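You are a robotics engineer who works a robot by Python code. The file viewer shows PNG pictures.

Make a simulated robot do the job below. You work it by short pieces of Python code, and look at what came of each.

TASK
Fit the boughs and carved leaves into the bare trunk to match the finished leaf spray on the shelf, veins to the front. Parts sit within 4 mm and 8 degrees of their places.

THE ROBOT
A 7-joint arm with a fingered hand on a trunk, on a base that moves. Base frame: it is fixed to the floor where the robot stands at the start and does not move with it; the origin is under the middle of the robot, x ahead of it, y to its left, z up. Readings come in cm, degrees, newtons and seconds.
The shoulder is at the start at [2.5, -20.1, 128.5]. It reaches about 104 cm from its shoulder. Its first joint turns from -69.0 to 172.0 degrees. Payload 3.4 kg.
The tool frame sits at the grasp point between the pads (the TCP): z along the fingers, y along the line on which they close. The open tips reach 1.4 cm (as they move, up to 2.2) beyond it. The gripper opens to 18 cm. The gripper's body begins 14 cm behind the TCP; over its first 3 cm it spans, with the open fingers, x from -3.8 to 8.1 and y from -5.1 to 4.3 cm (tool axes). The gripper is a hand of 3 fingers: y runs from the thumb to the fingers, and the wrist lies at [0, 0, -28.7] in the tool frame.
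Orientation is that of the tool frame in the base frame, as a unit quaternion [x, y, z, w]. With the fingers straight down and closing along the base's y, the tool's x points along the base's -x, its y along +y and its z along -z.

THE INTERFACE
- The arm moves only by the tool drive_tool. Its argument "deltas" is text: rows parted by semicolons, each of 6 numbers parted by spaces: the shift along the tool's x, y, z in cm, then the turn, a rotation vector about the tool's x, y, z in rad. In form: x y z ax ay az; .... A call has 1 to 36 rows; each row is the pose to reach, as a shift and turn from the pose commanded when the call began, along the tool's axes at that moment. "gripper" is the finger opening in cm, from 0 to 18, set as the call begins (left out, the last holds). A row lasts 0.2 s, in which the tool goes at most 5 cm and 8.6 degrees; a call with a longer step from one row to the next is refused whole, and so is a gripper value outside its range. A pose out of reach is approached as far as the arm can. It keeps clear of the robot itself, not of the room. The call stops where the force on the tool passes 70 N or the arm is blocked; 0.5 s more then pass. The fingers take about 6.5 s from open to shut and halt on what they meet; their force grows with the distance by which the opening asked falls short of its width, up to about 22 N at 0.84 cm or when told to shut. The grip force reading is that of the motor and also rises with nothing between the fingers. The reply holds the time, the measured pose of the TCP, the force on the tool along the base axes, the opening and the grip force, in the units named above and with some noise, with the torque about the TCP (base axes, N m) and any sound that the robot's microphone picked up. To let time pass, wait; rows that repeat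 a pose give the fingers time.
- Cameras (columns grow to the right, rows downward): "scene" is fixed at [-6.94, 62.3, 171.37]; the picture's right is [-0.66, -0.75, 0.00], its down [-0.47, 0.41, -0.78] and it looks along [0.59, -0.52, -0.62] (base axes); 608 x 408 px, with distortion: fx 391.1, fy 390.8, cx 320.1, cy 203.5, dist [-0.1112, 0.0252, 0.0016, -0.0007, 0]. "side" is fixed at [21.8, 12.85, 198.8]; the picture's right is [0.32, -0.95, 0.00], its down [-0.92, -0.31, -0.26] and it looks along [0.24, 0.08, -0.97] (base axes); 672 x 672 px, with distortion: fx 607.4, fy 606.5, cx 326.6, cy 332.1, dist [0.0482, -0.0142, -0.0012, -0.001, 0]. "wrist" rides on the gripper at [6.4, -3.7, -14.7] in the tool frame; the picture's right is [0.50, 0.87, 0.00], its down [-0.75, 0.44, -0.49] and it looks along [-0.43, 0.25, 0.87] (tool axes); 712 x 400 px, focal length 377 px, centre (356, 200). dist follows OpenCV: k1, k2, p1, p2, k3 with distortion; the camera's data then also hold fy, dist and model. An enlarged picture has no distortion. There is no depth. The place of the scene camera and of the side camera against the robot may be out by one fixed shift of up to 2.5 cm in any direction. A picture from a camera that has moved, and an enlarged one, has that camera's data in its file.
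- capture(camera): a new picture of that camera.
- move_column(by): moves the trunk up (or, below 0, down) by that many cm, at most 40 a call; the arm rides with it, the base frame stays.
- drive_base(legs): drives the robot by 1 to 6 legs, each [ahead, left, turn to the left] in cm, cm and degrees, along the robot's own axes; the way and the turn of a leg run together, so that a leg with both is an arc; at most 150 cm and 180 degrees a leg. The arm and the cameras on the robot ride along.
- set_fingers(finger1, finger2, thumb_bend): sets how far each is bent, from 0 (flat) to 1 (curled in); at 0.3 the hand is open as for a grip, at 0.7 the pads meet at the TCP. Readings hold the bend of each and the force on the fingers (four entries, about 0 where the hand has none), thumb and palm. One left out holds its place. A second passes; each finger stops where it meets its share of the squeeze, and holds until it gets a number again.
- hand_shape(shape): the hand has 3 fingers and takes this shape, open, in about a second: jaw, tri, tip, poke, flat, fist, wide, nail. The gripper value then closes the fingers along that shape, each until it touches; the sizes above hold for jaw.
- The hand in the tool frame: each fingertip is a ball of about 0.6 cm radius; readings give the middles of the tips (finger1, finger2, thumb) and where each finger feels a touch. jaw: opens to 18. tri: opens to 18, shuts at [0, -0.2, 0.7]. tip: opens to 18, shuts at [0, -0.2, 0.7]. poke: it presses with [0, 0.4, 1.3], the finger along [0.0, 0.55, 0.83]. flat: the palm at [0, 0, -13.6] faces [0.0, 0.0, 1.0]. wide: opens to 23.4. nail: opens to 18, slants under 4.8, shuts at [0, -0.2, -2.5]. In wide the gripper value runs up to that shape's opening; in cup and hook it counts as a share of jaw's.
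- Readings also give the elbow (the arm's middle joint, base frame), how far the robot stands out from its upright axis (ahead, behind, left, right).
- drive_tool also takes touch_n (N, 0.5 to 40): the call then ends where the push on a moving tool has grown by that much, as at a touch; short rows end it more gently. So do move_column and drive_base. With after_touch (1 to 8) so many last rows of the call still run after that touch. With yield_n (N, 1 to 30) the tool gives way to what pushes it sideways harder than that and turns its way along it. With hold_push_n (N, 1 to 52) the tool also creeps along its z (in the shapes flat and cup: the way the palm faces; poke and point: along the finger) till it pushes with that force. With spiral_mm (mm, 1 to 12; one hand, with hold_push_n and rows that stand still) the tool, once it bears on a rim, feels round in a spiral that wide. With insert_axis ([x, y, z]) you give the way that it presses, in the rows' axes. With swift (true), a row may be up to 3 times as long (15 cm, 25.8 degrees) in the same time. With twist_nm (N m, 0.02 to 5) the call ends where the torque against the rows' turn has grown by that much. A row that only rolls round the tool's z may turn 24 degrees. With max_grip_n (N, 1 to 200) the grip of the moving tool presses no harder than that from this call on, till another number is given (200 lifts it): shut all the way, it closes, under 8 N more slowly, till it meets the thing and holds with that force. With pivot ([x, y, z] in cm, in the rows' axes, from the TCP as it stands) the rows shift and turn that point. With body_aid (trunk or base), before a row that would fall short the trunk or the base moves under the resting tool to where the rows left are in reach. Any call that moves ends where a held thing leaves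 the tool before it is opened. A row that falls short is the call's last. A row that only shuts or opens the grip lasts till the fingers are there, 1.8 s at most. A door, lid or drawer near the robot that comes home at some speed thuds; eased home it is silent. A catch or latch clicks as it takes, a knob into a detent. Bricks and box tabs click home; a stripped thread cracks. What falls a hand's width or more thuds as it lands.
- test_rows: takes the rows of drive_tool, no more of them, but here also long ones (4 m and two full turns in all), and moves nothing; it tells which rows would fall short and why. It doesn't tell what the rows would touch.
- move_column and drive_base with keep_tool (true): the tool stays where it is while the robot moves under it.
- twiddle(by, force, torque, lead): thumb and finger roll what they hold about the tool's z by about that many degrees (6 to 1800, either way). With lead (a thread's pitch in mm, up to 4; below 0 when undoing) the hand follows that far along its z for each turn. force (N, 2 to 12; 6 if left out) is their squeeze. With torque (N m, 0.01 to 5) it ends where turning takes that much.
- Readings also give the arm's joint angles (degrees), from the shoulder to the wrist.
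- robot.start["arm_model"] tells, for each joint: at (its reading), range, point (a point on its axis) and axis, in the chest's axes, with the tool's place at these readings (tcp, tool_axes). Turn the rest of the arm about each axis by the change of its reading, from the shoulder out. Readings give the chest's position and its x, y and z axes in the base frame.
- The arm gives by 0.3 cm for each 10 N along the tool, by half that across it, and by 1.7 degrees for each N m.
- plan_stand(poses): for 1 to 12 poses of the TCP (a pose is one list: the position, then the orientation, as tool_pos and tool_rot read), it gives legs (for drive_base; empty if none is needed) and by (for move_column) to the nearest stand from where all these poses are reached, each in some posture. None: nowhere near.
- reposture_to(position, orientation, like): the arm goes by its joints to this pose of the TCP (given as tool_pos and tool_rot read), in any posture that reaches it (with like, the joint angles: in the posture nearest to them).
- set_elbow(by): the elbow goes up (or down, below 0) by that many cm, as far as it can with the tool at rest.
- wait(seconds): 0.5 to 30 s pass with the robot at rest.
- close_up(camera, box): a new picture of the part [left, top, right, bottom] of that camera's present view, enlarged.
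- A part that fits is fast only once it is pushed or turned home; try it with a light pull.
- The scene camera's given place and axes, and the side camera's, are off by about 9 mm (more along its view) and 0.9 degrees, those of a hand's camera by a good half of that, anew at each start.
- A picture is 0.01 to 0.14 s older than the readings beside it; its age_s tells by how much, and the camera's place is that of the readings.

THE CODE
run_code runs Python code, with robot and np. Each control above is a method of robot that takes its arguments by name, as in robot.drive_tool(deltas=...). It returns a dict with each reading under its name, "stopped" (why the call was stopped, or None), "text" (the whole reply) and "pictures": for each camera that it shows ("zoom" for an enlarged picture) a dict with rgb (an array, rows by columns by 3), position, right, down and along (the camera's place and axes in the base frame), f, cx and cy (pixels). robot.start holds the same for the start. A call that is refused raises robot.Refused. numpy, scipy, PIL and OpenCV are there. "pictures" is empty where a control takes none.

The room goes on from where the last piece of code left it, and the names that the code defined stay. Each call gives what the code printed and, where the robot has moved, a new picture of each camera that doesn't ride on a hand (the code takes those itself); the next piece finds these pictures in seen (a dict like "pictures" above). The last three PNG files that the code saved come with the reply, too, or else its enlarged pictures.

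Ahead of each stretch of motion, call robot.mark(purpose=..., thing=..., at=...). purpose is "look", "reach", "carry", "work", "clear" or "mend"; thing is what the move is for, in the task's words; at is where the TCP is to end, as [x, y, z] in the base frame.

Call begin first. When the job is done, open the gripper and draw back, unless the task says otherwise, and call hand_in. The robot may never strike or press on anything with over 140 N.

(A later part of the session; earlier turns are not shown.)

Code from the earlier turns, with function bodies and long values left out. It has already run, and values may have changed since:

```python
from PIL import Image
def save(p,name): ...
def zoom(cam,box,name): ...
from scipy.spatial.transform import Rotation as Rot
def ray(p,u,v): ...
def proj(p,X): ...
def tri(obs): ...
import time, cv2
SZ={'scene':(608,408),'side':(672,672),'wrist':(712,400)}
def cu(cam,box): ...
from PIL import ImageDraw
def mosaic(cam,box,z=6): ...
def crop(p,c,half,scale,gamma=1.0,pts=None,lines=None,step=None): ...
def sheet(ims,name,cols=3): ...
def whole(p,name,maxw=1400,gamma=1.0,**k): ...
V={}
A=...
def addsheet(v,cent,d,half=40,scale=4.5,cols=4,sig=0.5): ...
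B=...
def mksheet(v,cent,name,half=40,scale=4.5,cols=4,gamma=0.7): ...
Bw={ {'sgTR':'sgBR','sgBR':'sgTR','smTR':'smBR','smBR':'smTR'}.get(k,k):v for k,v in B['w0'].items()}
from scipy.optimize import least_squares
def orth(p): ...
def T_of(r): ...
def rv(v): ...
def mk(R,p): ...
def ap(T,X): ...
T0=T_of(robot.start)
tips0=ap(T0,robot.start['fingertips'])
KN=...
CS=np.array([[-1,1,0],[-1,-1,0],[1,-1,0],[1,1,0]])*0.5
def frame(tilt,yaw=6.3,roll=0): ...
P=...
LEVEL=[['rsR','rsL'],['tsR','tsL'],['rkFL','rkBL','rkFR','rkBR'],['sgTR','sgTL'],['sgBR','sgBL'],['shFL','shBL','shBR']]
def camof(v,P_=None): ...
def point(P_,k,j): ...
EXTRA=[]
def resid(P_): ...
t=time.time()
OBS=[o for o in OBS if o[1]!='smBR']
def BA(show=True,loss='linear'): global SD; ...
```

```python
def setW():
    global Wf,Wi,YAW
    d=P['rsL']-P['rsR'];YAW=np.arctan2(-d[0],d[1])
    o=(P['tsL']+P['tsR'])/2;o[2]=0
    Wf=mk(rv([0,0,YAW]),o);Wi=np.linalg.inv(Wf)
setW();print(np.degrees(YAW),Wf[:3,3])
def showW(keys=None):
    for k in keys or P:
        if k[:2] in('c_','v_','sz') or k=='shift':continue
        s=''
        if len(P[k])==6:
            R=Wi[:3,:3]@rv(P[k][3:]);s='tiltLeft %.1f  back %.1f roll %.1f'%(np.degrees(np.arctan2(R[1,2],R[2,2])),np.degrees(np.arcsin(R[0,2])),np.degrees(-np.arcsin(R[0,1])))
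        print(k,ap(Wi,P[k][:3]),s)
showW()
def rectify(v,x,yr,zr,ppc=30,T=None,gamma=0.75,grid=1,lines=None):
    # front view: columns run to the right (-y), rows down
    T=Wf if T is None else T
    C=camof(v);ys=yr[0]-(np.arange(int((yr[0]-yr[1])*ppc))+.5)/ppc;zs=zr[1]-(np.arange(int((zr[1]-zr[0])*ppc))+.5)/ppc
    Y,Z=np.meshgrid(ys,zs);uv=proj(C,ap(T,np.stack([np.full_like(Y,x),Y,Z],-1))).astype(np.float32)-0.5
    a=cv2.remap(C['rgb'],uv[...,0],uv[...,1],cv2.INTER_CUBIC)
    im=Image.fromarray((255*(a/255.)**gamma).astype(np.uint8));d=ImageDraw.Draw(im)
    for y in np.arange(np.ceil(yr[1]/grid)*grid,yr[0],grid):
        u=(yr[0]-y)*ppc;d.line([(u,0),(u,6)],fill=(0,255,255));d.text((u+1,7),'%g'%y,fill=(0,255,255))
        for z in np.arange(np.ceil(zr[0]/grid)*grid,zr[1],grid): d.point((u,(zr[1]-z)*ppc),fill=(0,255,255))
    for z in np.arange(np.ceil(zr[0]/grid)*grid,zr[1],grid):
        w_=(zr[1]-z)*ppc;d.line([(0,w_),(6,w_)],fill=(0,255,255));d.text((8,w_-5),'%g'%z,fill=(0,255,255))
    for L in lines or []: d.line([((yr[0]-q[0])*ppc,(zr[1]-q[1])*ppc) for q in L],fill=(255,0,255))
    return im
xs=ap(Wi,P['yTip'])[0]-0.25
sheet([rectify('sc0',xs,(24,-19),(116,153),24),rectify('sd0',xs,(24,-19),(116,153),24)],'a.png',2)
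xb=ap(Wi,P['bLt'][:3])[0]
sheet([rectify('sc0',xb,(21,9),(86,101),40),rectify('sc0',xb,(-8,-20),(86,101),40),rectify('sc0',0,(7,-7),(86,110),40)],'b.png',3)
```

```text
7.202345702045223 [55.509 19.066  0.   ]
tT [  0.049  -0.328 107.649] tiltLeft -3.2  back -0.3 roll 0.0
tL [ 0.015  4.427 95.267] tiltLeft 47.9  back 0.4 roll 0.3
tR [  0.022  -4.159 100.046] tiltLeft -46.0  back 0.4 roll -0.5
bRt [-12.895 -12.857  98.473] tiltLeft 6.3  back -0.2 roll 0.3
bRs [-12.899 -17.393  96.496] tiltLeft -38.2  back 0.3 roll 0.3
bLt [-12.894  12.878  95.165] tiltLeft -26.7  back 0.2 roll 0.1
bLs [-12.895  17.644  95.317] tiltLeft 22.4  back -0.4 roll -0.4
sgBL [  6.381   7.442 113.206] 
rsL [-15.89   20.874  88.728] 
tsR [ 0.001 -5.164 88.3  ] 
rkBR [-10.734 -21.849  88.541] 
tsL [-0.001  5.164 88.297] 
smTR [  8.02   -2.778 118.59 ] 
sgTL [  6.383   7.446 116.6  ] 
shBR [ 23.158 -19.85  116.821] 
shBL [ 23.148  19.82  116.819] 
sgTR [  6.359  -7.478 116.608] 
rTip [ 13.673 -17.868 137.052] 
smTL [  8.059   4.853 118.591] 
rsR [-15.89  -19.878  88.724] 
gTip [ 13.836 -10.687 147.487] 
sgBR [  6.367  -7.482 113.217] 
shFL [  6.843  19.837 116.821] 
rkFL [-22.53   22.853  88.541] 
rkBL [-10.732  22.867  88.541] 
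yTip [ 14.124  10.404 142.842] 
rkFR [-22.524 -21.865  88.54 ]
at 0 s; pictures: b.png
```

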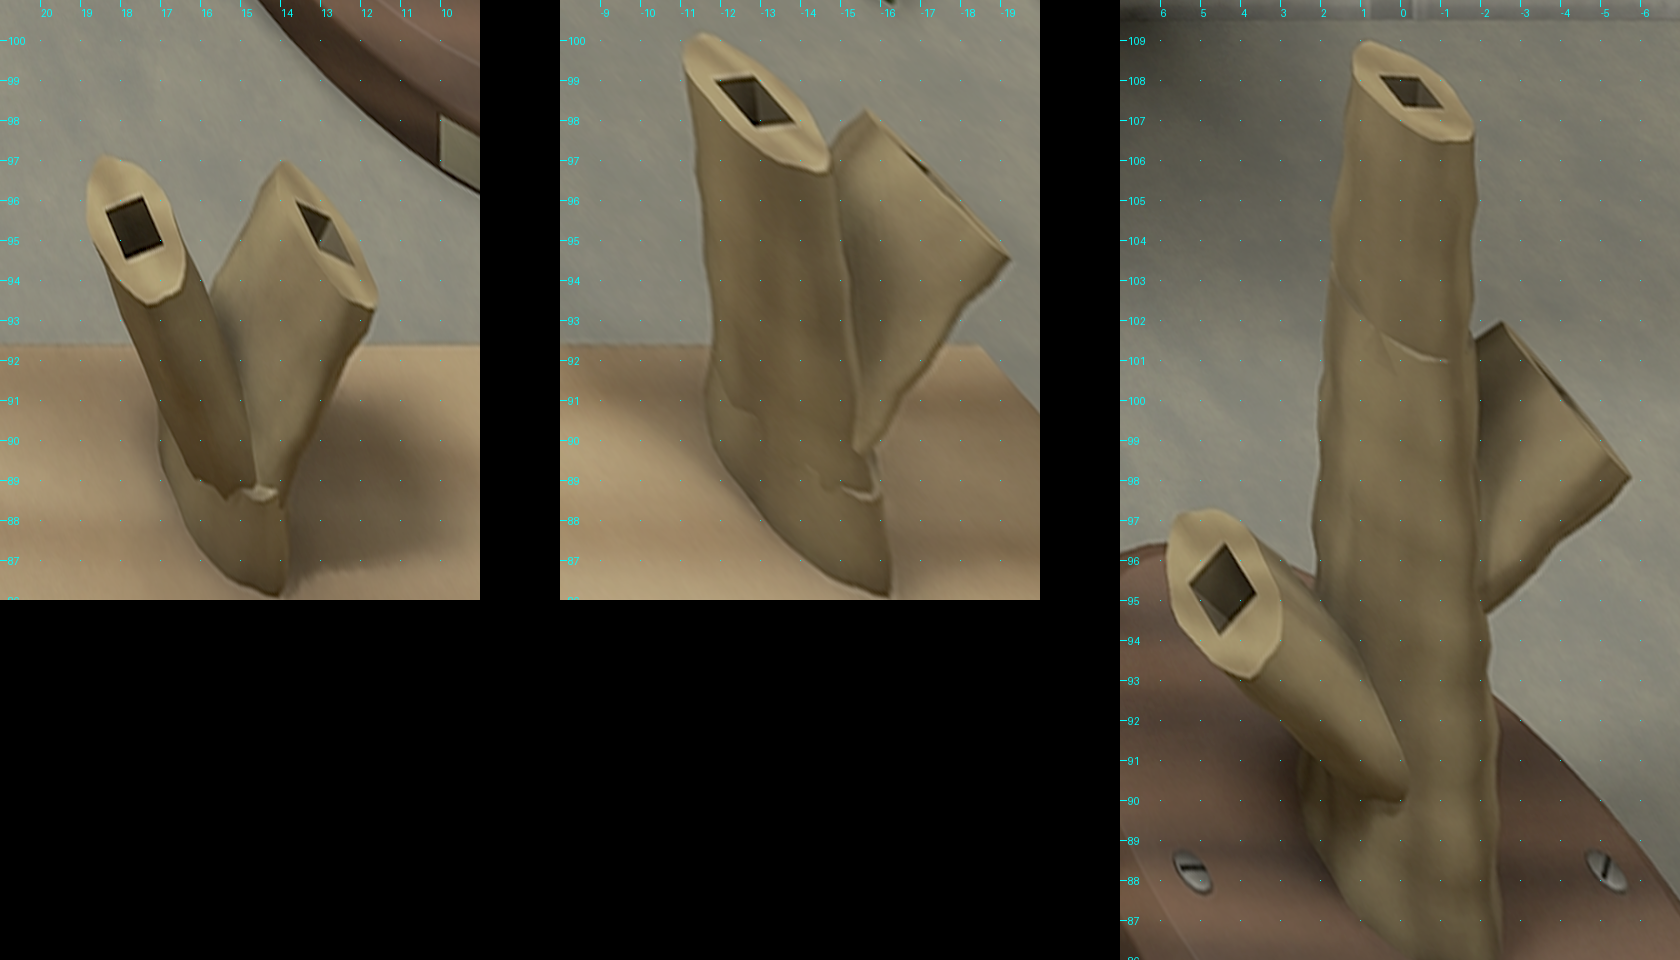

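View /workdir/runs/start0/a.png

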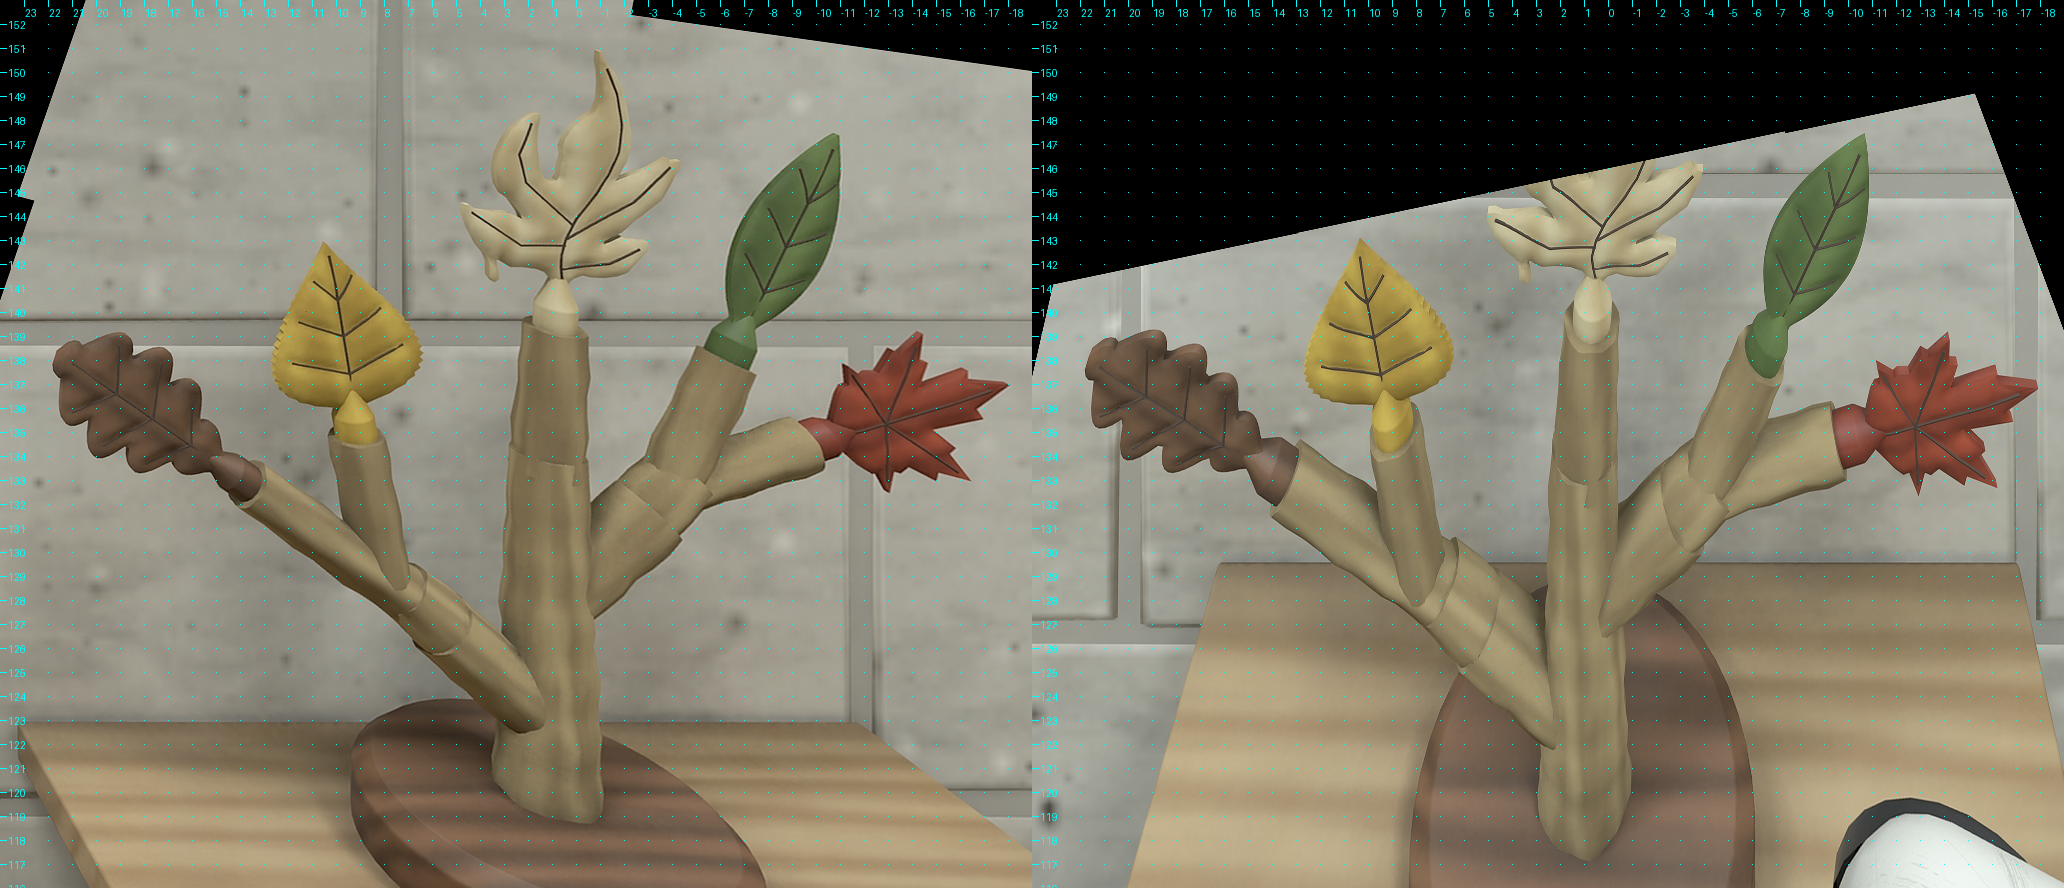

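```python
def triW(obs):
    X,r=tri([(camof(v),u,w_) for v,u,w_ in obs]);return ap(Wi,X),r
print('green base',triW([('w0',884/.5836,360/.5836),('sc0',702/.5726,1166/.5726),('sd0',243/.5,1192/.5)]))
print('red base',triW([('w0',1058/.5836,435/.5836),('sc0',613/.5726,1255/.5726),('sd0',105/.5,1164/.5)]))
print('oak base',triW([('w0',439/.5836,165/.5836),('sc0',877/.5726,995/.5726),('sd0',577/.5,1262/.5)]))
sheet([rectify('sc0',-20.4,(24,-23),(86,101),40)],'a1.png',1)
sheet([crop(V['w0'],(560,220),(420,220),1.8,0.6),crop(V['w0'],(1520,640),(560,260),1.35,0.6)],'a2.png',1)
```

```text
green base (array([-20.379,  10.97 ,  88.856]), [0.1, 0.03, 0.11])
red base (array([-20.415,  19.488,  88.779]), [0.06, 0.02, 0.07])
oak base (array([-20.379,  -8.999,  88.755]), [0.1, 0.02, 0.09])
at 0 s; pictures: a1.png, a2.png
```

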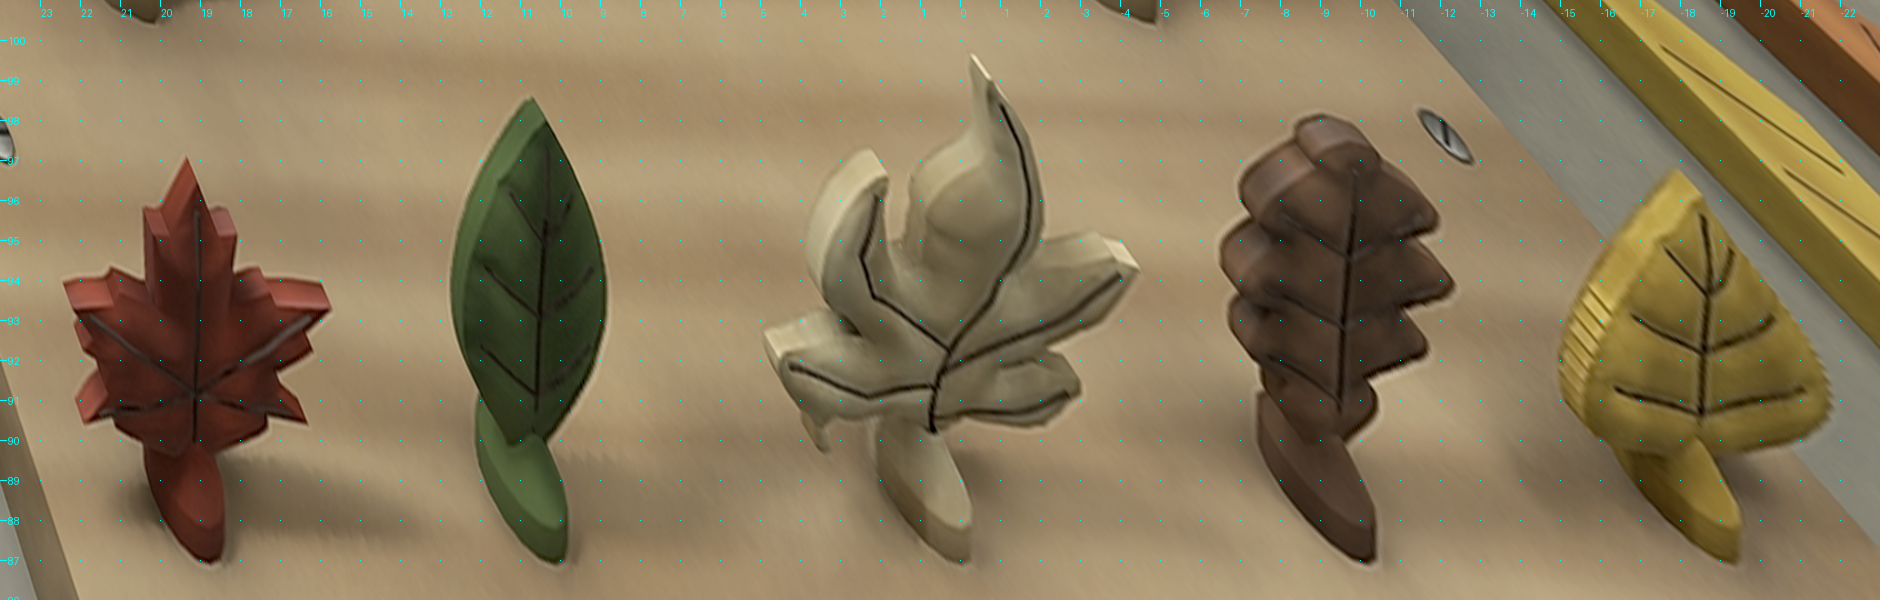

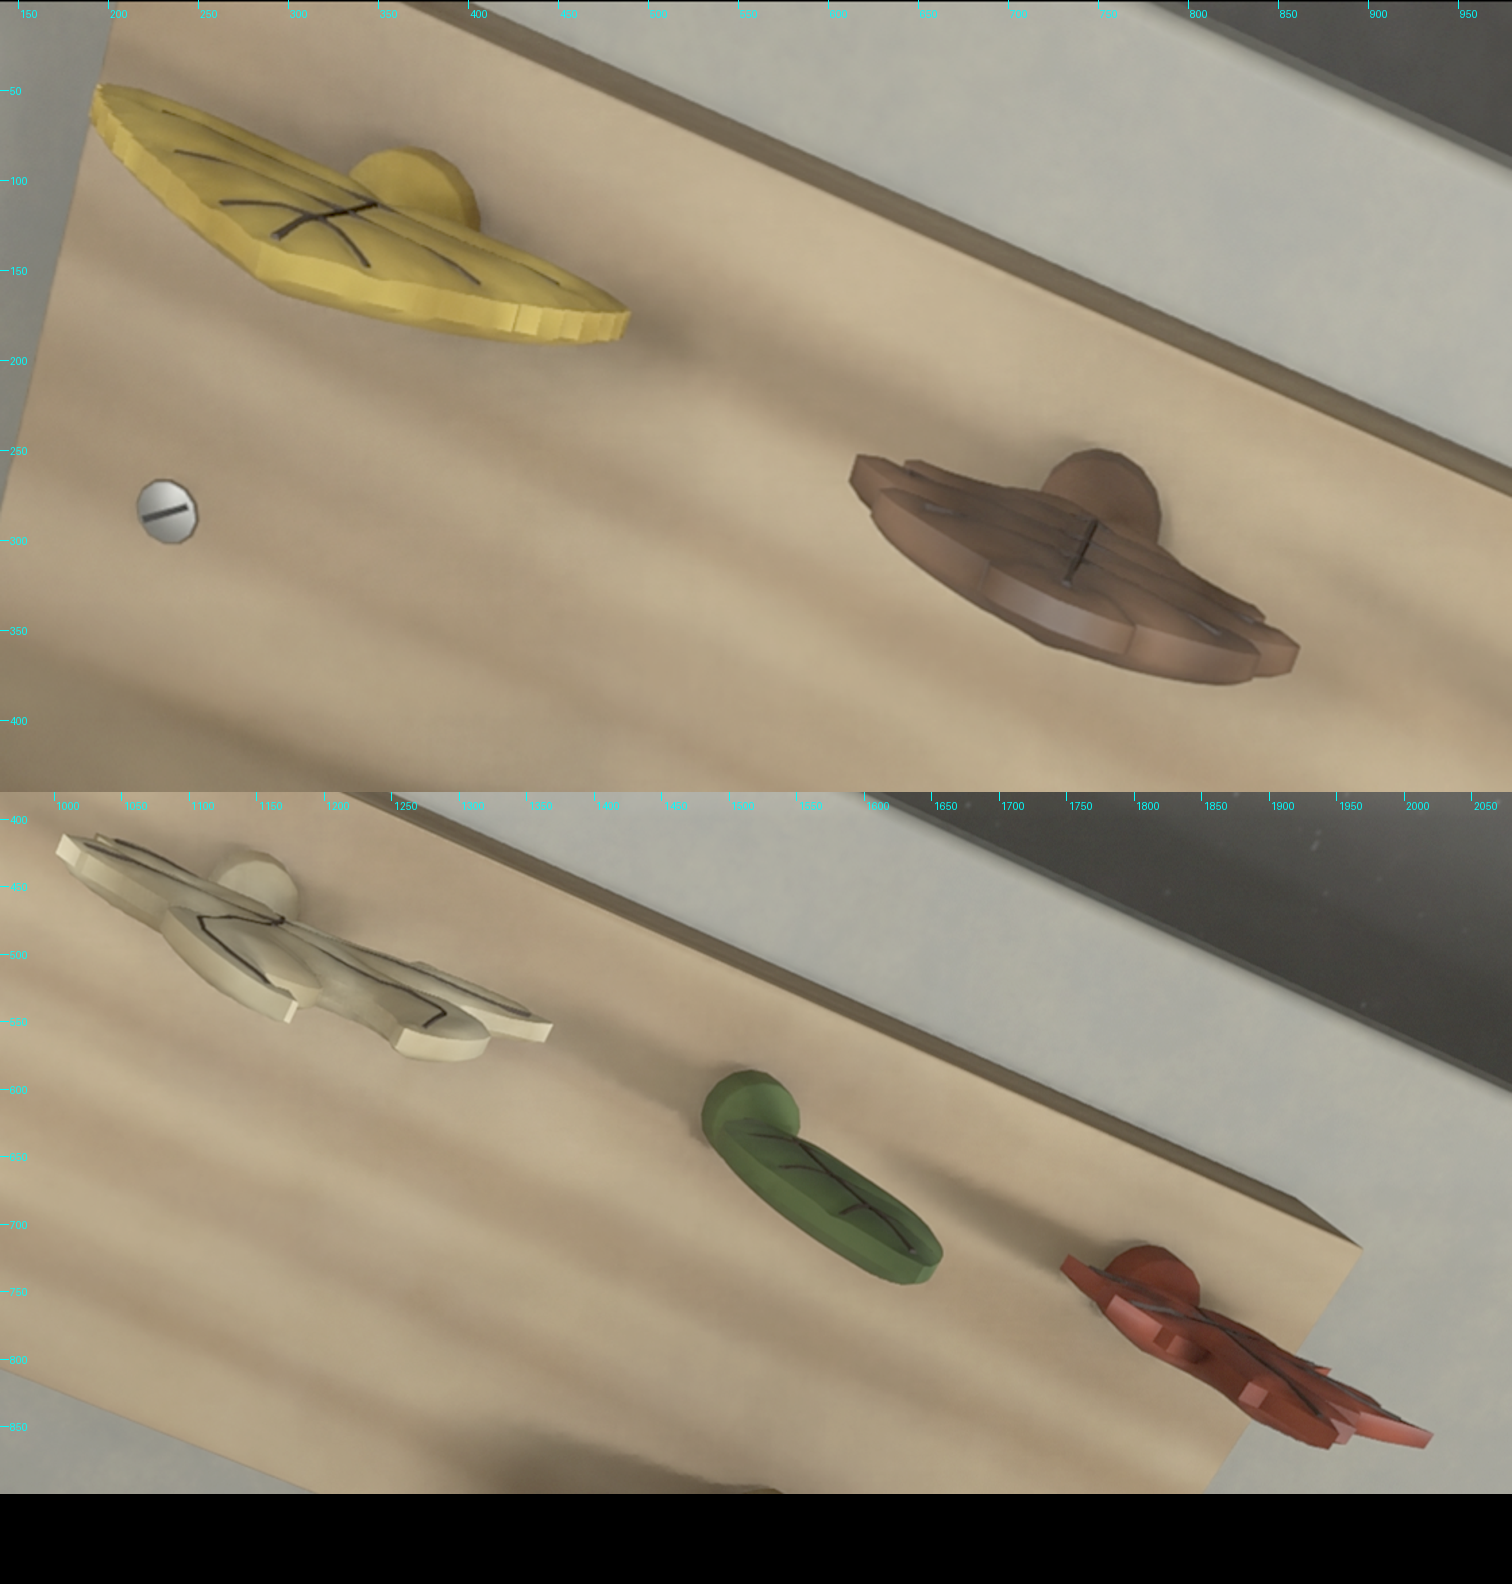

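```python
AM=robot.start['arm_model'];QA=np.array(AM['at']);QR=np.array(AM['range']);JP=np.array(AM['point']);JA=np.array(AM['axis']);JA/=np.linalg.norm(JA,axis=1)[:,None]
TT=mk(np.array(AM['tool_axes']).T,AM['tcp'])
def fk(q,allT=False):
    T=np.eye(4);Ts=[]
    for i in range(7):
        R=rv(JA[i]*np.radians(q[i]-QA[i]));T=T@mk(R,JP[i]-R@JP[i]);Ts.append(T)
    return (T@TT,Ts) if allT else T@TT
def chest(r): return mk(np.array(r['chest axes']).T,r['chest position'])
def rvec(R): return Rot.from_matrix(R).as_rotvec()
def ik(Tc,T,q0,wreg=0.002):
    G=np.linalg.inv(Tc)@T
    def f(q):
        F=fk(q);m=(q-QR.mean(1))/(np.ptp(QR,axis=1)/2)
        return np.r_[F[:3,3]-G[:3,3],30*rvec(F[:3,:3]@G[:3,:3].T),wreg*(q-q0),0.15*m**6]
    s=least_squares(f,np.clip(q0,QR[:,0]+.1,QR[:,1]-.1),bounds=(QR[:,0],QR[:,1]))
    return s.x,np.linalg.norm(s.fun[:6])
def Rt(th,lean=0):   # part frame tilted to the left by th, leaning to the front by lean (work frame)
    return rv([-np.radians(th),0,0])@rv([0,-np.radians(lean),0])
RG=np.array([[0,1,0],[1,0,0],[0,0,-1.]]).T  # tool axes in part frame: x left, y back, z down
def toolW(p,th,lean=0): return Wf@mk(Rt(th,lean)@RG,p)
def up(th): return np.array([0,np.sin(np.radians(th)),np.cos(np.radians(th))])
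plan=[('bR',[-12.9,-13.1,96],6.3),('tL',[0,10.3,99.8]+3.5*up(48),54.2),('bL',[-12.9,15.4,92],0),('tR',[0,-6.7,102.5]+3.5*up(-46),-46),
('oak',[-20.4,-9,92.5],-15),('oakP',[0,12.7,101]+7*up(54),39),('red',[-20.4,19.5,92],25),('redP',[0,-10.7,103]+7*up(-73),-48),
('yel',[-20.4,-18,92],0),('yelP',[0,8.2,103.4]+7*up(10),10),('grn',[-20.4,11,92.5],0),('grnP',[0,-7.5,106.4]+7*up(-24),-24),('crm',[-20.4,1,92],0),('crmP',[0,-.3,107.6]+7*up(-3),-3)]
Tc0=chest(robot.start)
for (bx,by,hd,dz) in[(0,28,0,0),(-1,32,0,0),(-2,30,7,0),(-2,28,20,0)]:
    Tc=mk(rv([0,0,np.radians(hd)]),[bx,by,dz])@Tc0;print((bx,by,hd,dz))
    q=np.array([110,10,-60,70,-50,80,-150.])
    for n,p_,th in plan:
        q,e=ik(Tc,toolW(p_,th),q);print('  ',n,np.round(q),round(e,2),'elbow',np.round(ap(Tc@fk(q,True)[1][2],JP[3])))
def pq(T): return [float(x) for x in T[:3,3]]+[float(x) for x in Rot.from_matrix(T[:3,:3]).as_quat()]
print(robot.plan_stand(poses=[pq(toolW(p_,th)) for n,p_,th in plan if n not in('crm','grn')])['text'])
sd=robot.start['pictures']['side']
for u,v,z in[(310,483,10),(430,520,10),(85,400,80),(550,497,80),(200,422,86.3),(335,562,50)]:
    o,d=ray(sd,u,v);o=o+P['shift'];print((u,v),o+d*(z-o[2])/d[2])
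```

```text
(0, 28, 0, 0)
   bR [  93.   57.  -98.  111.  -95.   88. -133.] 0.0 elbow [ 26. -23. 129.]
   tL [ 100.  -22. -123.   46.  -90.  115. -129.] 0.01 elbow [ 37.  25. 132.]
   bL [  93.   19. -103.  102.  -91.   77. -104.] 0.0 elbow [ 40.  -2. 129.]
   tR [  64.   53.  -58.   74.  -62.   87. -171.] 0.0 elbow [ 26. -21. 118.]
   oak [  56.   72.  -65.  121.  -91.   78. -142.] 0.0 elbow [ 15. -28. 121.]
   oakP [ 103.  -19. -111.   48.  -88.  112. -128.] 0.01 elbow [ 38.  23. 135.]
   red [  96.   -7. -111.   94.  -85.   93.  -88.] 0.0 elbow [ 40.  16. 131.]
   redP [  48.   40.  -13.   65.  -90.  113. -172.] 1.81 elbow [ 27. -17. 111.]
   yel [  34.   69.  -36.  120. -106.   98. -146.] 0.0 elbow [ 13. -27. 117.]
   yelP [  98.   15.  -84.   77.  -91.  107. -127.] 0.0 elbow [ 40.   1. 133.]
   grn [ 83.  29. -93. 119. -99.  87. -97.] 0.0 elbow [ 37.  -8. 123.]
   grnP [  89.   51.  -74.   78.  -72.   95. -157.] 0.0 elbow [ 29. -20. 128.]
   crm [  79.   47.  -90.  124. -101.   88. -110.] 0.0 elbow [ 31. -18. 123.]
   crmP [ 104.   35.  -89.   82.  -78.   98. -139.] 0.0 elbow [ 35. -11. 136.]
(-1, 32, 0, 0)
   bR [  93.   62.  -97.  109.  -96.   89. -140.] 0.0 elbow [ 22. -21. 129.]
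   tL [ 102.  -17. -124.   53.  -89.  113. -128.] 0.0 elbow [ 37.  25. 134.]
   bL [  94.   25. -106.  105.  -91.   75. -108.] 0.0 elbow [ 38.  -2. 130.]
   tR [  52.   43.  -25.   66.  -84.  106. -172.] 0.03 elbow [ 26. -13. 112.]
   oak [  30.   70.  -33.  117.  -94.   88. -150.] 0.0 elbow [ 11. -24. 117.]
   oakP [ 102.  -12. -108.   55.  -91.  113. -127.] 0.0 elbow [ 38.  23. 135.]
   red [  97.   -1. -111.   99.  -87.   93.  -88.] 0.0 elbow [ 40.  16. 131.]
   redP [  49.   43.  -13.   63.  -90.  113. -172.] 3.9 elbow [ 25. -14. 112.]
   yel [  31.   73.  -33.  116. -104.   95. -153.] 0.0 elbow [ 10. -24. 118.]
   yelP [  98.   20.  -83.   78.  -92.  108. -130.] 0.0 elbow [ 39.   2. 133.]
   grn [  82.   36.  -92.  121. -100.   87. -102.] 0.0 elbow [ 34.  -8. 123.]
   grnP [  89.   53.  -74.   73.  -72.   97. -163.] 0.0 elbow [ 27. -17. 129.]
   crm [  78.   53.  -88.  124. -101.   87. -117.] 0.0 elbow [ 27. -17. 123.]
   crmP [ 104.   38.  -89.   81.  -79.   99. -143.] 0.0 elbow [ 33.  -9. 136.]
(-2, 30, 7, 0)
   bR [  91.   68.  -95.  112.  -97.   90. -136.] 0.0 elbow [ 24. -22. 128.]
   tL [ 103.  -12. -127.   53.  -86.  113. -126.] 0.0 elbow [ 38.  25. 134.]
   bL [  96.   29. -108.  106.  -90.   74. -105.] 0.0 elbow [ 40.  -2. 130.]
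   tR [  53.   59.  -42.   72.  -66.   92. -172.] 0.01 elbow [ 25. -19. 117.]
   oak [  40.   82.  -51.  120.  -89.   74. -146.] 0.0 elbow [ 14. -26. 124.]
   oakP [ 104.   -7. -113.   55.  -86.  111. -125.] 0.0 elbow [ 39.  23. 136.]
   red [  98.    2. -113.   99.  -85.   91.  -86.] 0.0 elbow [ 41.  16. 132.]
   redP [  42.   47.   -4.   65.  -90.  114. -172.] 2.67 elbow [ 26. -15. 111.]
   yel [  13.   79.  -18.  120. -102.   90. -148.] 0.0 elbow [ 12. -26. 121.]
   yelP [  96.   26.  -81.   80.  -93.  110. -127.] 0.0 elbow [ 40.   1. 132.]
   grn [  81.   40.  -90.  122. -100.   88.  -99.] 0.0 elbow [ 36.  -8. 123.]
   grnP [  88.   61.  -73.   78.  -71.   96. -160.] 0.0 elbow [ 28. -19. 128.]
   crm [  77.   58.  -87.  125. -101.   87. -113.] 0.0 elbow [ 29. -18. 123.]
   crmP [ 105.   45.  -89.   84.  -79.  100. -140.] 0.0 elbow [ 35. -11. 135.]
(-2, 28, 20, 0)
   bR [  84.   85.  -89.  120.  -97.   91. -132.] 0.0 elbow [ 27. -23. 128.]
   tL [ 105.    1. -130.   62.  -82.  113. -118.] 0.0 elbow [ 42.  24. 135.]
   bL [  98.   41. -111.  112.  -91.   73.  -97.] 0.0 elbow [ 44.  -1. 131.]
   tR [  22.   77.  -19.   83.  -57.   83. -172.] 0.01 elbow [ 26. -23. 120.]
   oak [  20.  106.  -47.  128.  -80.   50. -146.] 0.0 elbow [ 19. -26. 137.]
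   oakP [ 106.    6. -116.   64.  -82.  111. -117.] 0.0 elbow [ 43.  22. 137.]
   red [  98.   12. -115.  103.  -83.   90.  -80.] 0.0 elbow [ 45.  18. 132.]
   redP [ 148.   99. -147.   86.  -54.   82. -172.] 5.42 elbow [ 20. -26. 123.]
   yel [ 118.  107. -125.  127. -101.   88. -145.] 0.0 elbow [ 14. -28. 123.]
   yelP [ 116.   39. -112.   89.  -75.   94. -122.] 0.0 elbow [ 42.  -0. 141.]
   grn [  99.   48. -111.  127.  -95.   75.  -89.] 0.0 elbow [ 42.  -6. 131.]
   grnP [ 106.   80.  -95.   88.  -65.   90. -157.] 0.0 elbow [ 29. -22. 131.]
   crm [  90.   70. -103.  132. -100.   80. -104.] 0.0 elbow [ 34. -18. 127.]
   crmP [ 113.   60.  -98.   93.  -77.   98. -134.] 0.0 elbow [ 37. -13. 136.]
legs: [[15.0, 30.0, 0.0]]
by: 0.0
(310, 483) [23.232 17.734 10.   ]
(430, 520) [ 24.506 -19.12   10.   ]
(85, 400) [23.498 61.815 80.   ]
(550, 497) [ 34.47  -27.407  80.   ]
(200, 422) [26.38  37.739 86.3  ]
(335, 562) [ 8.255  5.453 50.   ]
at 0 s; pictures: scene, side
```

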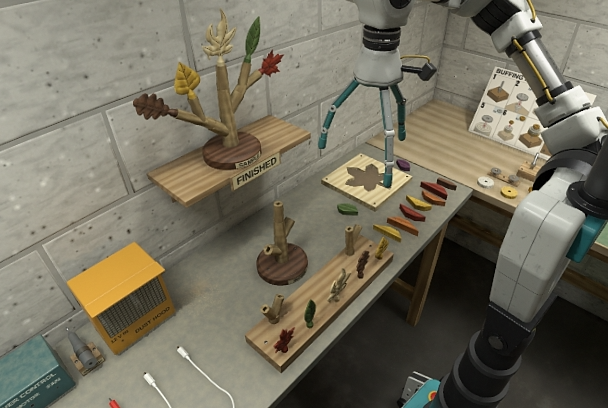

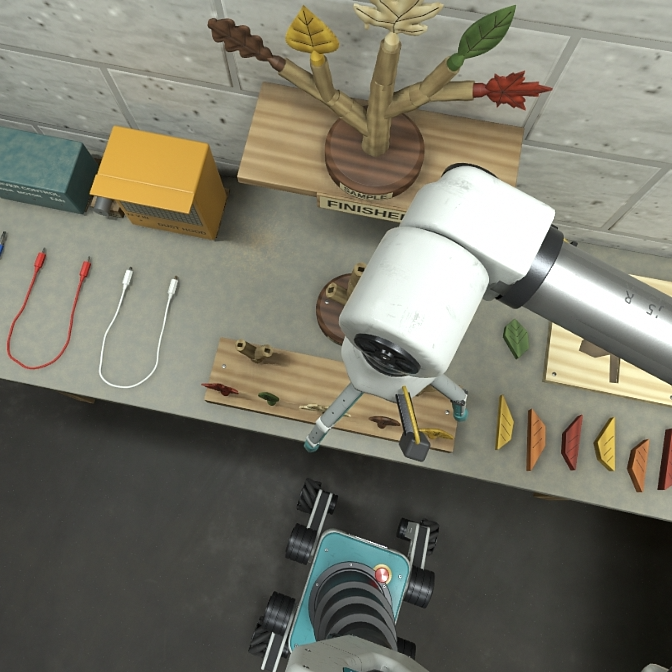

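```python
def margin(q): return np.minimum(q-QR[:,0],QR[:,1]-q)
for (bx,by,hd,dz) in[(0,0,0,0),(0,12,0,0),(3,20,0,0),(3,26,0,0),(3,30,0,0),(3,28,0,10),(3,28,0,-10),(2,24,15,0),(2,24,25,0),(2,20,35,0)]:
    Tc=mk(rv([0,0,np.radians(hd)]),[bx,by,dz])@Tc0;s=''
    for n,p_,th in plan:
        q,e=ik(Tc,toolW(p_,th),np.array([100,30,-90,80,-85,90,-130.]),0.0005);m=margin(q);m[3]=min(m[3],q[3]-28)
        s+=' %s:%s'%(n,'X%.0f'%e if e>.1 else '%.0f(j%d)'%(m.min(),m.argmin()+1))
    print((bx,by,hd,dz),s)
```

```text
(0, 0, 0, 0)  bR:32(j6) tL:X19 bL:1(j2) tR:26(j7) oak:32(j4) oakP:X18 red:X11 redP:19(j7) yel:31(j4) yelP:X3 grn:9(j2) grnP:34(j6) crm:23(j2) crmP:19(j2)
(0, 12, 0, 0)  bR:31(j6) tL:X10 bL:19(j2) tR:18(j7) oak:24(j4) oakP:X9 red:X2 redP:9(j7) yel:23(j4) yelP:14(j2) grn:26(j2) grnP:29(j7) crm:34(j4) crmP:27(j6)
(3, 20, 0, 0)  bR:29(j4) tL:X5 bL:31(j2) tR:14(j7) oak:17(j4) oakP:X3 red:5(j2) redP:5(j7) yel:17(j4) yelP:25(j6) grn:30(j4) grnP:25(j7) crm:21(j4) crmP:27(j6)
(3, 26, 0, 0)  bR:27(j4) tL:X1 bL:36(j6) tR:9(j7) oak:18(j4) oakP:1(j2) red:12(j2) redP:0(j7) yel:18(j4) yelP:25(j6) grn:23(j4) grnP:19(j7) crm:17(j4) crmP:26(j6)
(3, 30, 0, 0)  bR:27(j4) tL:4(j6) bL:35(j4) tR:4(j7) oak:19(j4) oakP:7(j2) red:16(j2) redP:X1 yel:20(j4) yelP:25(j6) grn:19(j4) grnP:15(j7) crm:15(j4) crmP:25(j6)
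(3, 28, 0, 10)  bR:31(j4) tL:1(j2) bL:38(j6) tR:X0 oak:25(j4) oakP:4(j2) red:14(j2) redP:X4 yel:25(j4) yelP:29(j6) grn:26(j4) grnP:14(j7) crm:21(j4) crmP:30(j6)
(3, 28, 0, -10)  bR:24(j6) tL:1(j6) bL:35(j6) tR:12(j7) oak:17(j4) oakP:4(j2) red:15(j2) redP:2(j7) yel:18(j4) yelP:21(j6) grn:20(j4) grnP:17(j7) crm:14(j4) crmP:20(j6)
(2, 24, 15, 0)  bR:20(j4) tL:4(j6) bL:34(j4) tR:13(j7) oak:11(j4) oakP:10(j6) red:22(j2) redP:2(j7) yel:11(j4) yelP:24(j6) grn:18(j4) grnP:24(j7) crm:11(j4) crmP:24(j6)
(2, 24, 25, 0)  bR:14(j4) tL:6(j6) bL:28(j4) tR:0(j7) oak:7(j4) oakP:11(j6) red:26(j6) redP:X0 yel:7(j4) yelP:22(j6) grn:13(j4) grnP:25(j7) crm:5(j4) crmP:21(j6)
(2, 20, 35, 0)  bR:10(j4) tL:4(j6) bL:26(j4) tR:10(j7) oak:2(j4) oakP:10(j6) red:26(j6) redP:4(j7) yel:2(j4) yelP:20(j6) grn:12(j4) grnP:27(j6) crm:3(j4) crmP:18(j6)
at 0 s; pictures: none, as the robot has not moved
```

```python
TH=dict(bR=0,tL=48,oak=-22,oakP=32,red=33,redP=-40)
plan=[(n,p_,TH.get(n,th)) for n,p_,th in plan]
for (bx,by,hd,dz) in[(3,25,12,0),(4,27,10,0),(6,26,7,0),(6,28,7,0),(8,28,0,0),(6,27,7,5),(4,27,14,4)]:
    Tc=mk(rv([0,0,np.radians(hd)]),[bx,by,dz])@Tc0;s=''
    for n,p_,th in plan:
        best=None
        for q0 in([100,30,-90,80,-85,90,-130.],[60,50,-50,80,-85,90,-150.]):
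            q,e=ik(Tc,toolW(p_,th),np.array(q0),0.0005);m=margin(q);m[3]=min(m[3],q[3]-28)
            sc=-e if e>.1 else m.min()
            if best is None or sc>best[0]:best=(sc,m.argmin()+1)
        s+=' %s:%.0f(j%d)'%(n,*best)
    print((bx,by,hd,dz),s)
p=cu('scene',[200,240,450,408]);p['rgb']=(255*(p['rgb']/255.)**0.5).astype(np.uint8);save(p,'f1.png')
p=cu('side',[0,340,330,670]);p['rgb']=(255*(p['rgb']/255.)**0.6).astype(np.uint8);save(p,'f2.png')
```

```text
(3, 25, 12, 0)  bR:21(j4) tL:8(j6) bL:33(j4) tR:12(j7) oak:14(j4) oakP:15(j6) red:14(j2) redP:5(j7) yel:12(j4) yelP:24(j6) grn:18(j4) grnP:23(j6) crm:10(j4) crmP:25(j6)
(4, 27, 10, 0)  bR:20(j4) tL:9(j6) bL:31(j4) tR:10(j7) oak:14(j4) oakP:16(j6) red:15(j2) redP:3(j7) yel:12(j4) yelP:25(j6) grn:15(j4) grnP:22(j7) crm:9(j4) crmP:24(j6)
(6, 26, 7, 0)  bR:18(j4) tL:8(j6) bL:31(j4) tR:12(j7) oak:12(j4) oakP:14(j2) red:10(j2) redP:5(j7) yel:10(j4) yelP:26(j6) grn:15(j4) grnP:23(j6) crm:8(j4) crmP:26(j6)
(6, 28, 7, 0)  bR:19(j4) tL:10(j6) bL:28(j4) tR:10(j7) oak:13(j4) oakP:17(j6) red:12(j2) redP:3(j7) yel:11(j4) yelP:25(j6) grn:13(j4) grnP:22(j7) crm:7(j4) crmP:25(j6)
(8, 28, 0, 0)  bR:19(j4) tL:6(j2) bL:30(j4) tR:10(j7) oak:13(j4) oakP:10(j2) red:6(j2) redP:3(j7) yel:11(j4) yelP:27(j6) grn:14(j4) grnP:22(j7) crm:8(j4) crmP:26(j6)
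(6, 27, 7, 5)  bR:20(j4) tL:9(j6) bL:32(j4) tR:7(j7) oak:16(j4) oakP:16(j2) red:11(j2) redP:1(j7) yel:13(j4) yelP:27(j6) grn:17(j4) grnP:22(j7) crm:10(j4) crmP:28(j6)
(4, 27, 14, 4)  bR:19(j4) tL:11(j6) bL:30(j4) tR:8(j7) oak:15(j4) oakP:17(j6) red:18(j2) redP:1(j7) yel:12(j4) yelP:26(j6) grn:15(j4) grnP:22(j7) crm:8(j4) crmP:26(j6)
at 0 s; pictures: f1.png, f2.png
```

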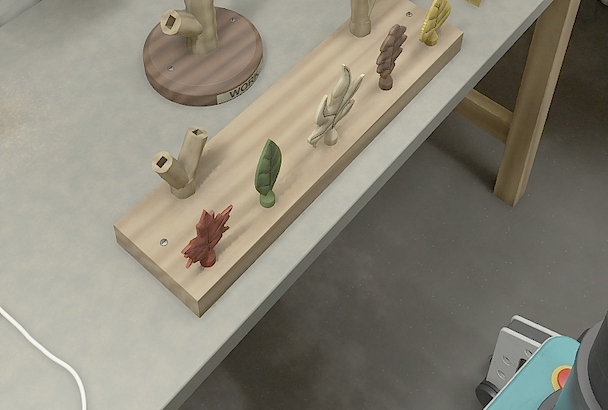

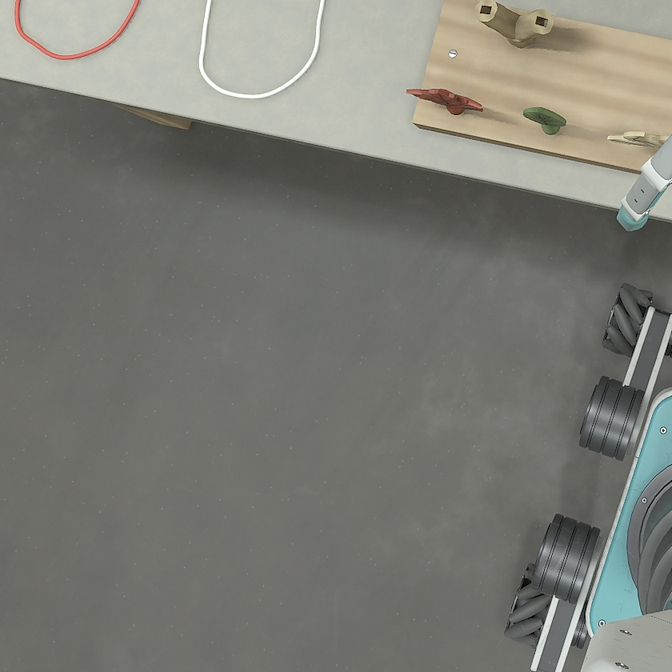

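```python
LOG=[]
def rep(r,full=False):
    global last
    last=r;LOG.append({k:v for k,v in r.items() if k!='pictures'})
    if full: print(r['text']);return r
    skip=('robot x','stands out','chest','trunk travel','shape','bend')
    print(' | '.join(l for l in r['text'].split('\n') if not l.startswith(skip)),'| STOPPED:',r['stopped']);return r
robot.mark(purpose='reach',thing='short forked bough',at=[35.3,43.4,129.4])
r=rep(robot.drive_base(legs=[[6,25.5,11]]),True)
```

```text
t: 2.5
tool_pos: [35.09, 43.56, 129.36]
tool_rot: [-0.098, 0.995, 0.001, 0.0]
contact_force: [0.1, 0.3, 0.3]
ft_torque: [-0.01, -0.01, -0.01]
finger_gap: 18.0
grip_force: 0.1
shape: jaw
bend: [0.3, 0.3, 0.3]
finger forces: [0.1, 0.1, 0.0, 0.0, 0.0, 0.0]
fingertips: [[8.35, 4.8, 0.74], [-8.31, 4.84, 0.73], [-0.08, -9.59, 0.68]]
joint angles: [129.8, 10.4, -90.9, 89.2, -51.9, 96.3, 170.6]
elbow: [39.98, 8.93, 152.7]
trunk travel left (down, up): [-39.1, 15.2]
robot x, y, heading: [3.33, 26.0, 11.3]
stands out: [45.5, 28.6, 25.0, 30.3]
chest position: [4.22, 25.84, 128.32]
chest axes: [[0.9808, 0.1938, -0.0206], [-0.1938, 0.981, 0.0015], [0.0205, 0.0025, 0.9998]]
at 3 s; pictures: scene, side
```

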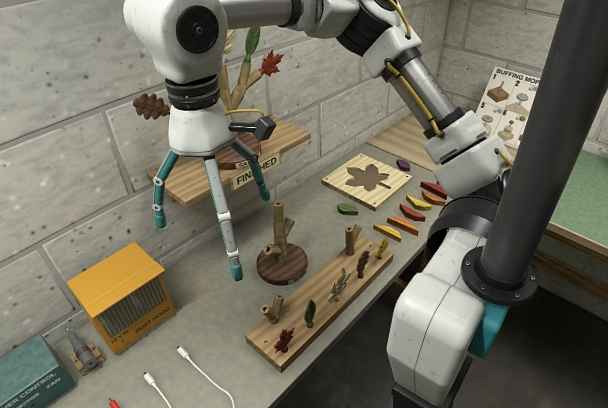

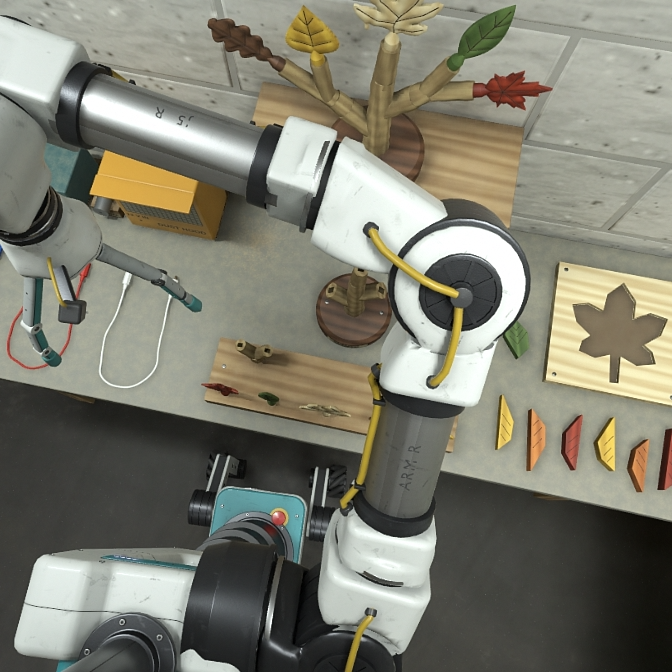

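```python
from scipy.ndimage import map_coordinates, gaussian_filter
DIST={'scene':(391.1,390.8,320.1,203.5,[-0.1112,0.0252,0.0016,-0.0007,0]),'side':(607.4,606.5,326.6,332.1,[0.0482,-0.0142,-0.0012,-0.001,0]),'wrist':(376.6,376.6,356,200,[0,0,0,0,0])}
def cap(cam):
    r=robot.capture(camera=cam);p=r['pictures'][cam];p['cam']=cam;return p
def rawpix(p,X):
    C=camof(p);fx,fy,cx,cy,D=DIST[p['cam']];X=np.atleast_2d(X)
    n=(proj(C,X)-(C['cx'],C['cy']))/C['f']
    uv,_=cv2.projectPoints(np.c_[n,np.ones(len(n))],np.zeros(3),np.zeros(3),np.array([[fx,0,cx],[0,fy,cy],[0,0,1.]]),np.array(D,float));return uv[:,0]
def shot(name,cam,X,pad=12,z=6):
    p=cap(cam);uv=rawpix(p,X);W,H=SZ[cam]
    lo=np.clip(uv.min(0)-pad,0,(W,H));hi=np.clip(uv.max(0)+pad,0,(W,H))
    V[name]=mosaic(cam,[*lo,*hi],z);V[name]['r']=LOG[-1];return V[name]
def gray(v):
    if 'g' not in V[v]: V[v]['g']=gaussian_filter(V[v]['rgb'].astype(np.float32).mean(2),0.6)
    return V[v]['g']
def samp(g,uv): return map_coordinates(g,[uv[...,1]-.5,uv[...,0]-.5],order=1,mode='nearest')
def findquad(v,q,srch=25):
    g=gray(v);c=q.mean(0);ins=[];outs=[]
    for i in range(4):
        a,b=q[i],q[(i+1)%4];n=np.array([b[1]-a[1],a[0]-b[0]]);n/=np.linalg.norm(n);n*=np.sign(n@(a-c))
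        m=max(2,0.06*np.linalg.norm(b-a))
        for t in np.linspace(.15,.85,6): ins.append(a+t*(b-a)-m*n);outs.append(a+t*(b-a)+m*n)
    ins,outs=np.array(ins),np.array(outs);S=np.stack(np.meshgrid(np.arange(-srch,srch+1),np.arange(-srch,srch+1)),-1).reshape(-1,1,2)
    d=np.log(samp(g,outs+S)+5)-np.log(samp(g,ins+S)+5);sc=np.tanh(d/0.25).mean(1);q=q+S[sc.argmax(),0];best=sc.max()
    for rng in(3.5,2.5):
        c=q.mean(0);Ls=[]
        for i in range(4):
            a,b=q[i],q[(i+1)%4];n=np.array([b[1]-a[1],a[0]-b[0]]);n/=np.linalg.norm(n);n*=np.sign(n@(a-c));pts=[]
            s=np.arange(-rng,rng+.01,.25)
            for t in np.linspace(.15,.85,15):
                m=a+t*(b-a);gr=np.gradient(samp(g,m+s[:,None]*n));w_=np.clip(gr-0.5*gr.max(),0,None)
                if w_.sum()>0: pts.append(m+n*(w_@s)/w_.sum())
            if len(pts)<4: return q,0
            vx,vy,x0,y0=cv2.fitLine(np.array(pts,np.float32),cv2.DIST_HUBER,0,.01,.01).ravel();Ls.append(np.cross([x0,y0,1.],[x0+100*vx,y0+100*vy,1.]))
        q=np.array([(lambda h:h[:2]/h[2])(np.cross(Ls[i-1],Ls[i])) for i in range(4)])
    return q,best
def autosock(v,keys,srch=25):
    res={};ims=[]
    for k in keys:
        q0=proj(camof(v),np.array([point(P,k,j) for j in range(4)]));q,sc=findquad(v,q0,srch);res[k]=q
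        print(v,k,'shift',(q-q0).mean(0),'score %.2f'%sc);h=int(max(40,np.ptp(q,axis=0).max()*0.8))
        im=crop(V[v],q.mean(0),h,130/h,0.7,lines=[np.r_[q,q[:1]]]);ImageDraw.Draw(im).text((100,245),v+' '+k,fill=(255,255,0));ims.append(im)
    return res,ims
def addq(v,res,keys=None,sig=0.5):
    for k in keys or res:
        for j in range(4): OBS.append((v,k,j,*res[k][j],sig))
ks=['tT','tL','tR','bLt','bLs','bRt','bRs']
p=cap('wrist');save(p,'wr.png');print(rawpix(p,[P[k][:3] for k in ks]))
shot('w1','wrist',[P[k][:3] for k in ks+['rsL','rkFL','sgTL']]);whole(V['w1'],'w1.png')
shot('sd1','side',[P[k][:3] for k in ['tT','tL','tR','tsR','tsL']])
r1,i1=autosock('w1',ks[:5]);r2,i2=autosock('sd1',ks[:3]);sheet(i1+i2,'q.png',4)
```

```text
[[  14.369   68.868]
 [ 134.419   71.832]
 [  31.893   34.611]
 [ 241.344   17.522]
 [ 277.488   42.026]
 [ -29.213 -154.552]
 [ -64.974 -184.034]]
w1.png scale 0.6306 (2220, 1317)
w1 tT shift [-6.766 26.429] score 1.00
w1 tL shift [ 5.938 15.229] score 0.25
w1 tR shift [-6.677 23.035] score 0.96
w1 bLt shift [-9.56  21.799] score 0.98
w1 bLs shift [-9.953 21.156] score 0.99
sd1 tT shift [-1.209  1.96 ] score 0.76
sd1 tL shift [-0.156  0.127] score 0.99
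sd1 tR shift [-0.058 -0.045] score 0.99
at 3 s; pictures: wr.png, w1.png, q.png
```

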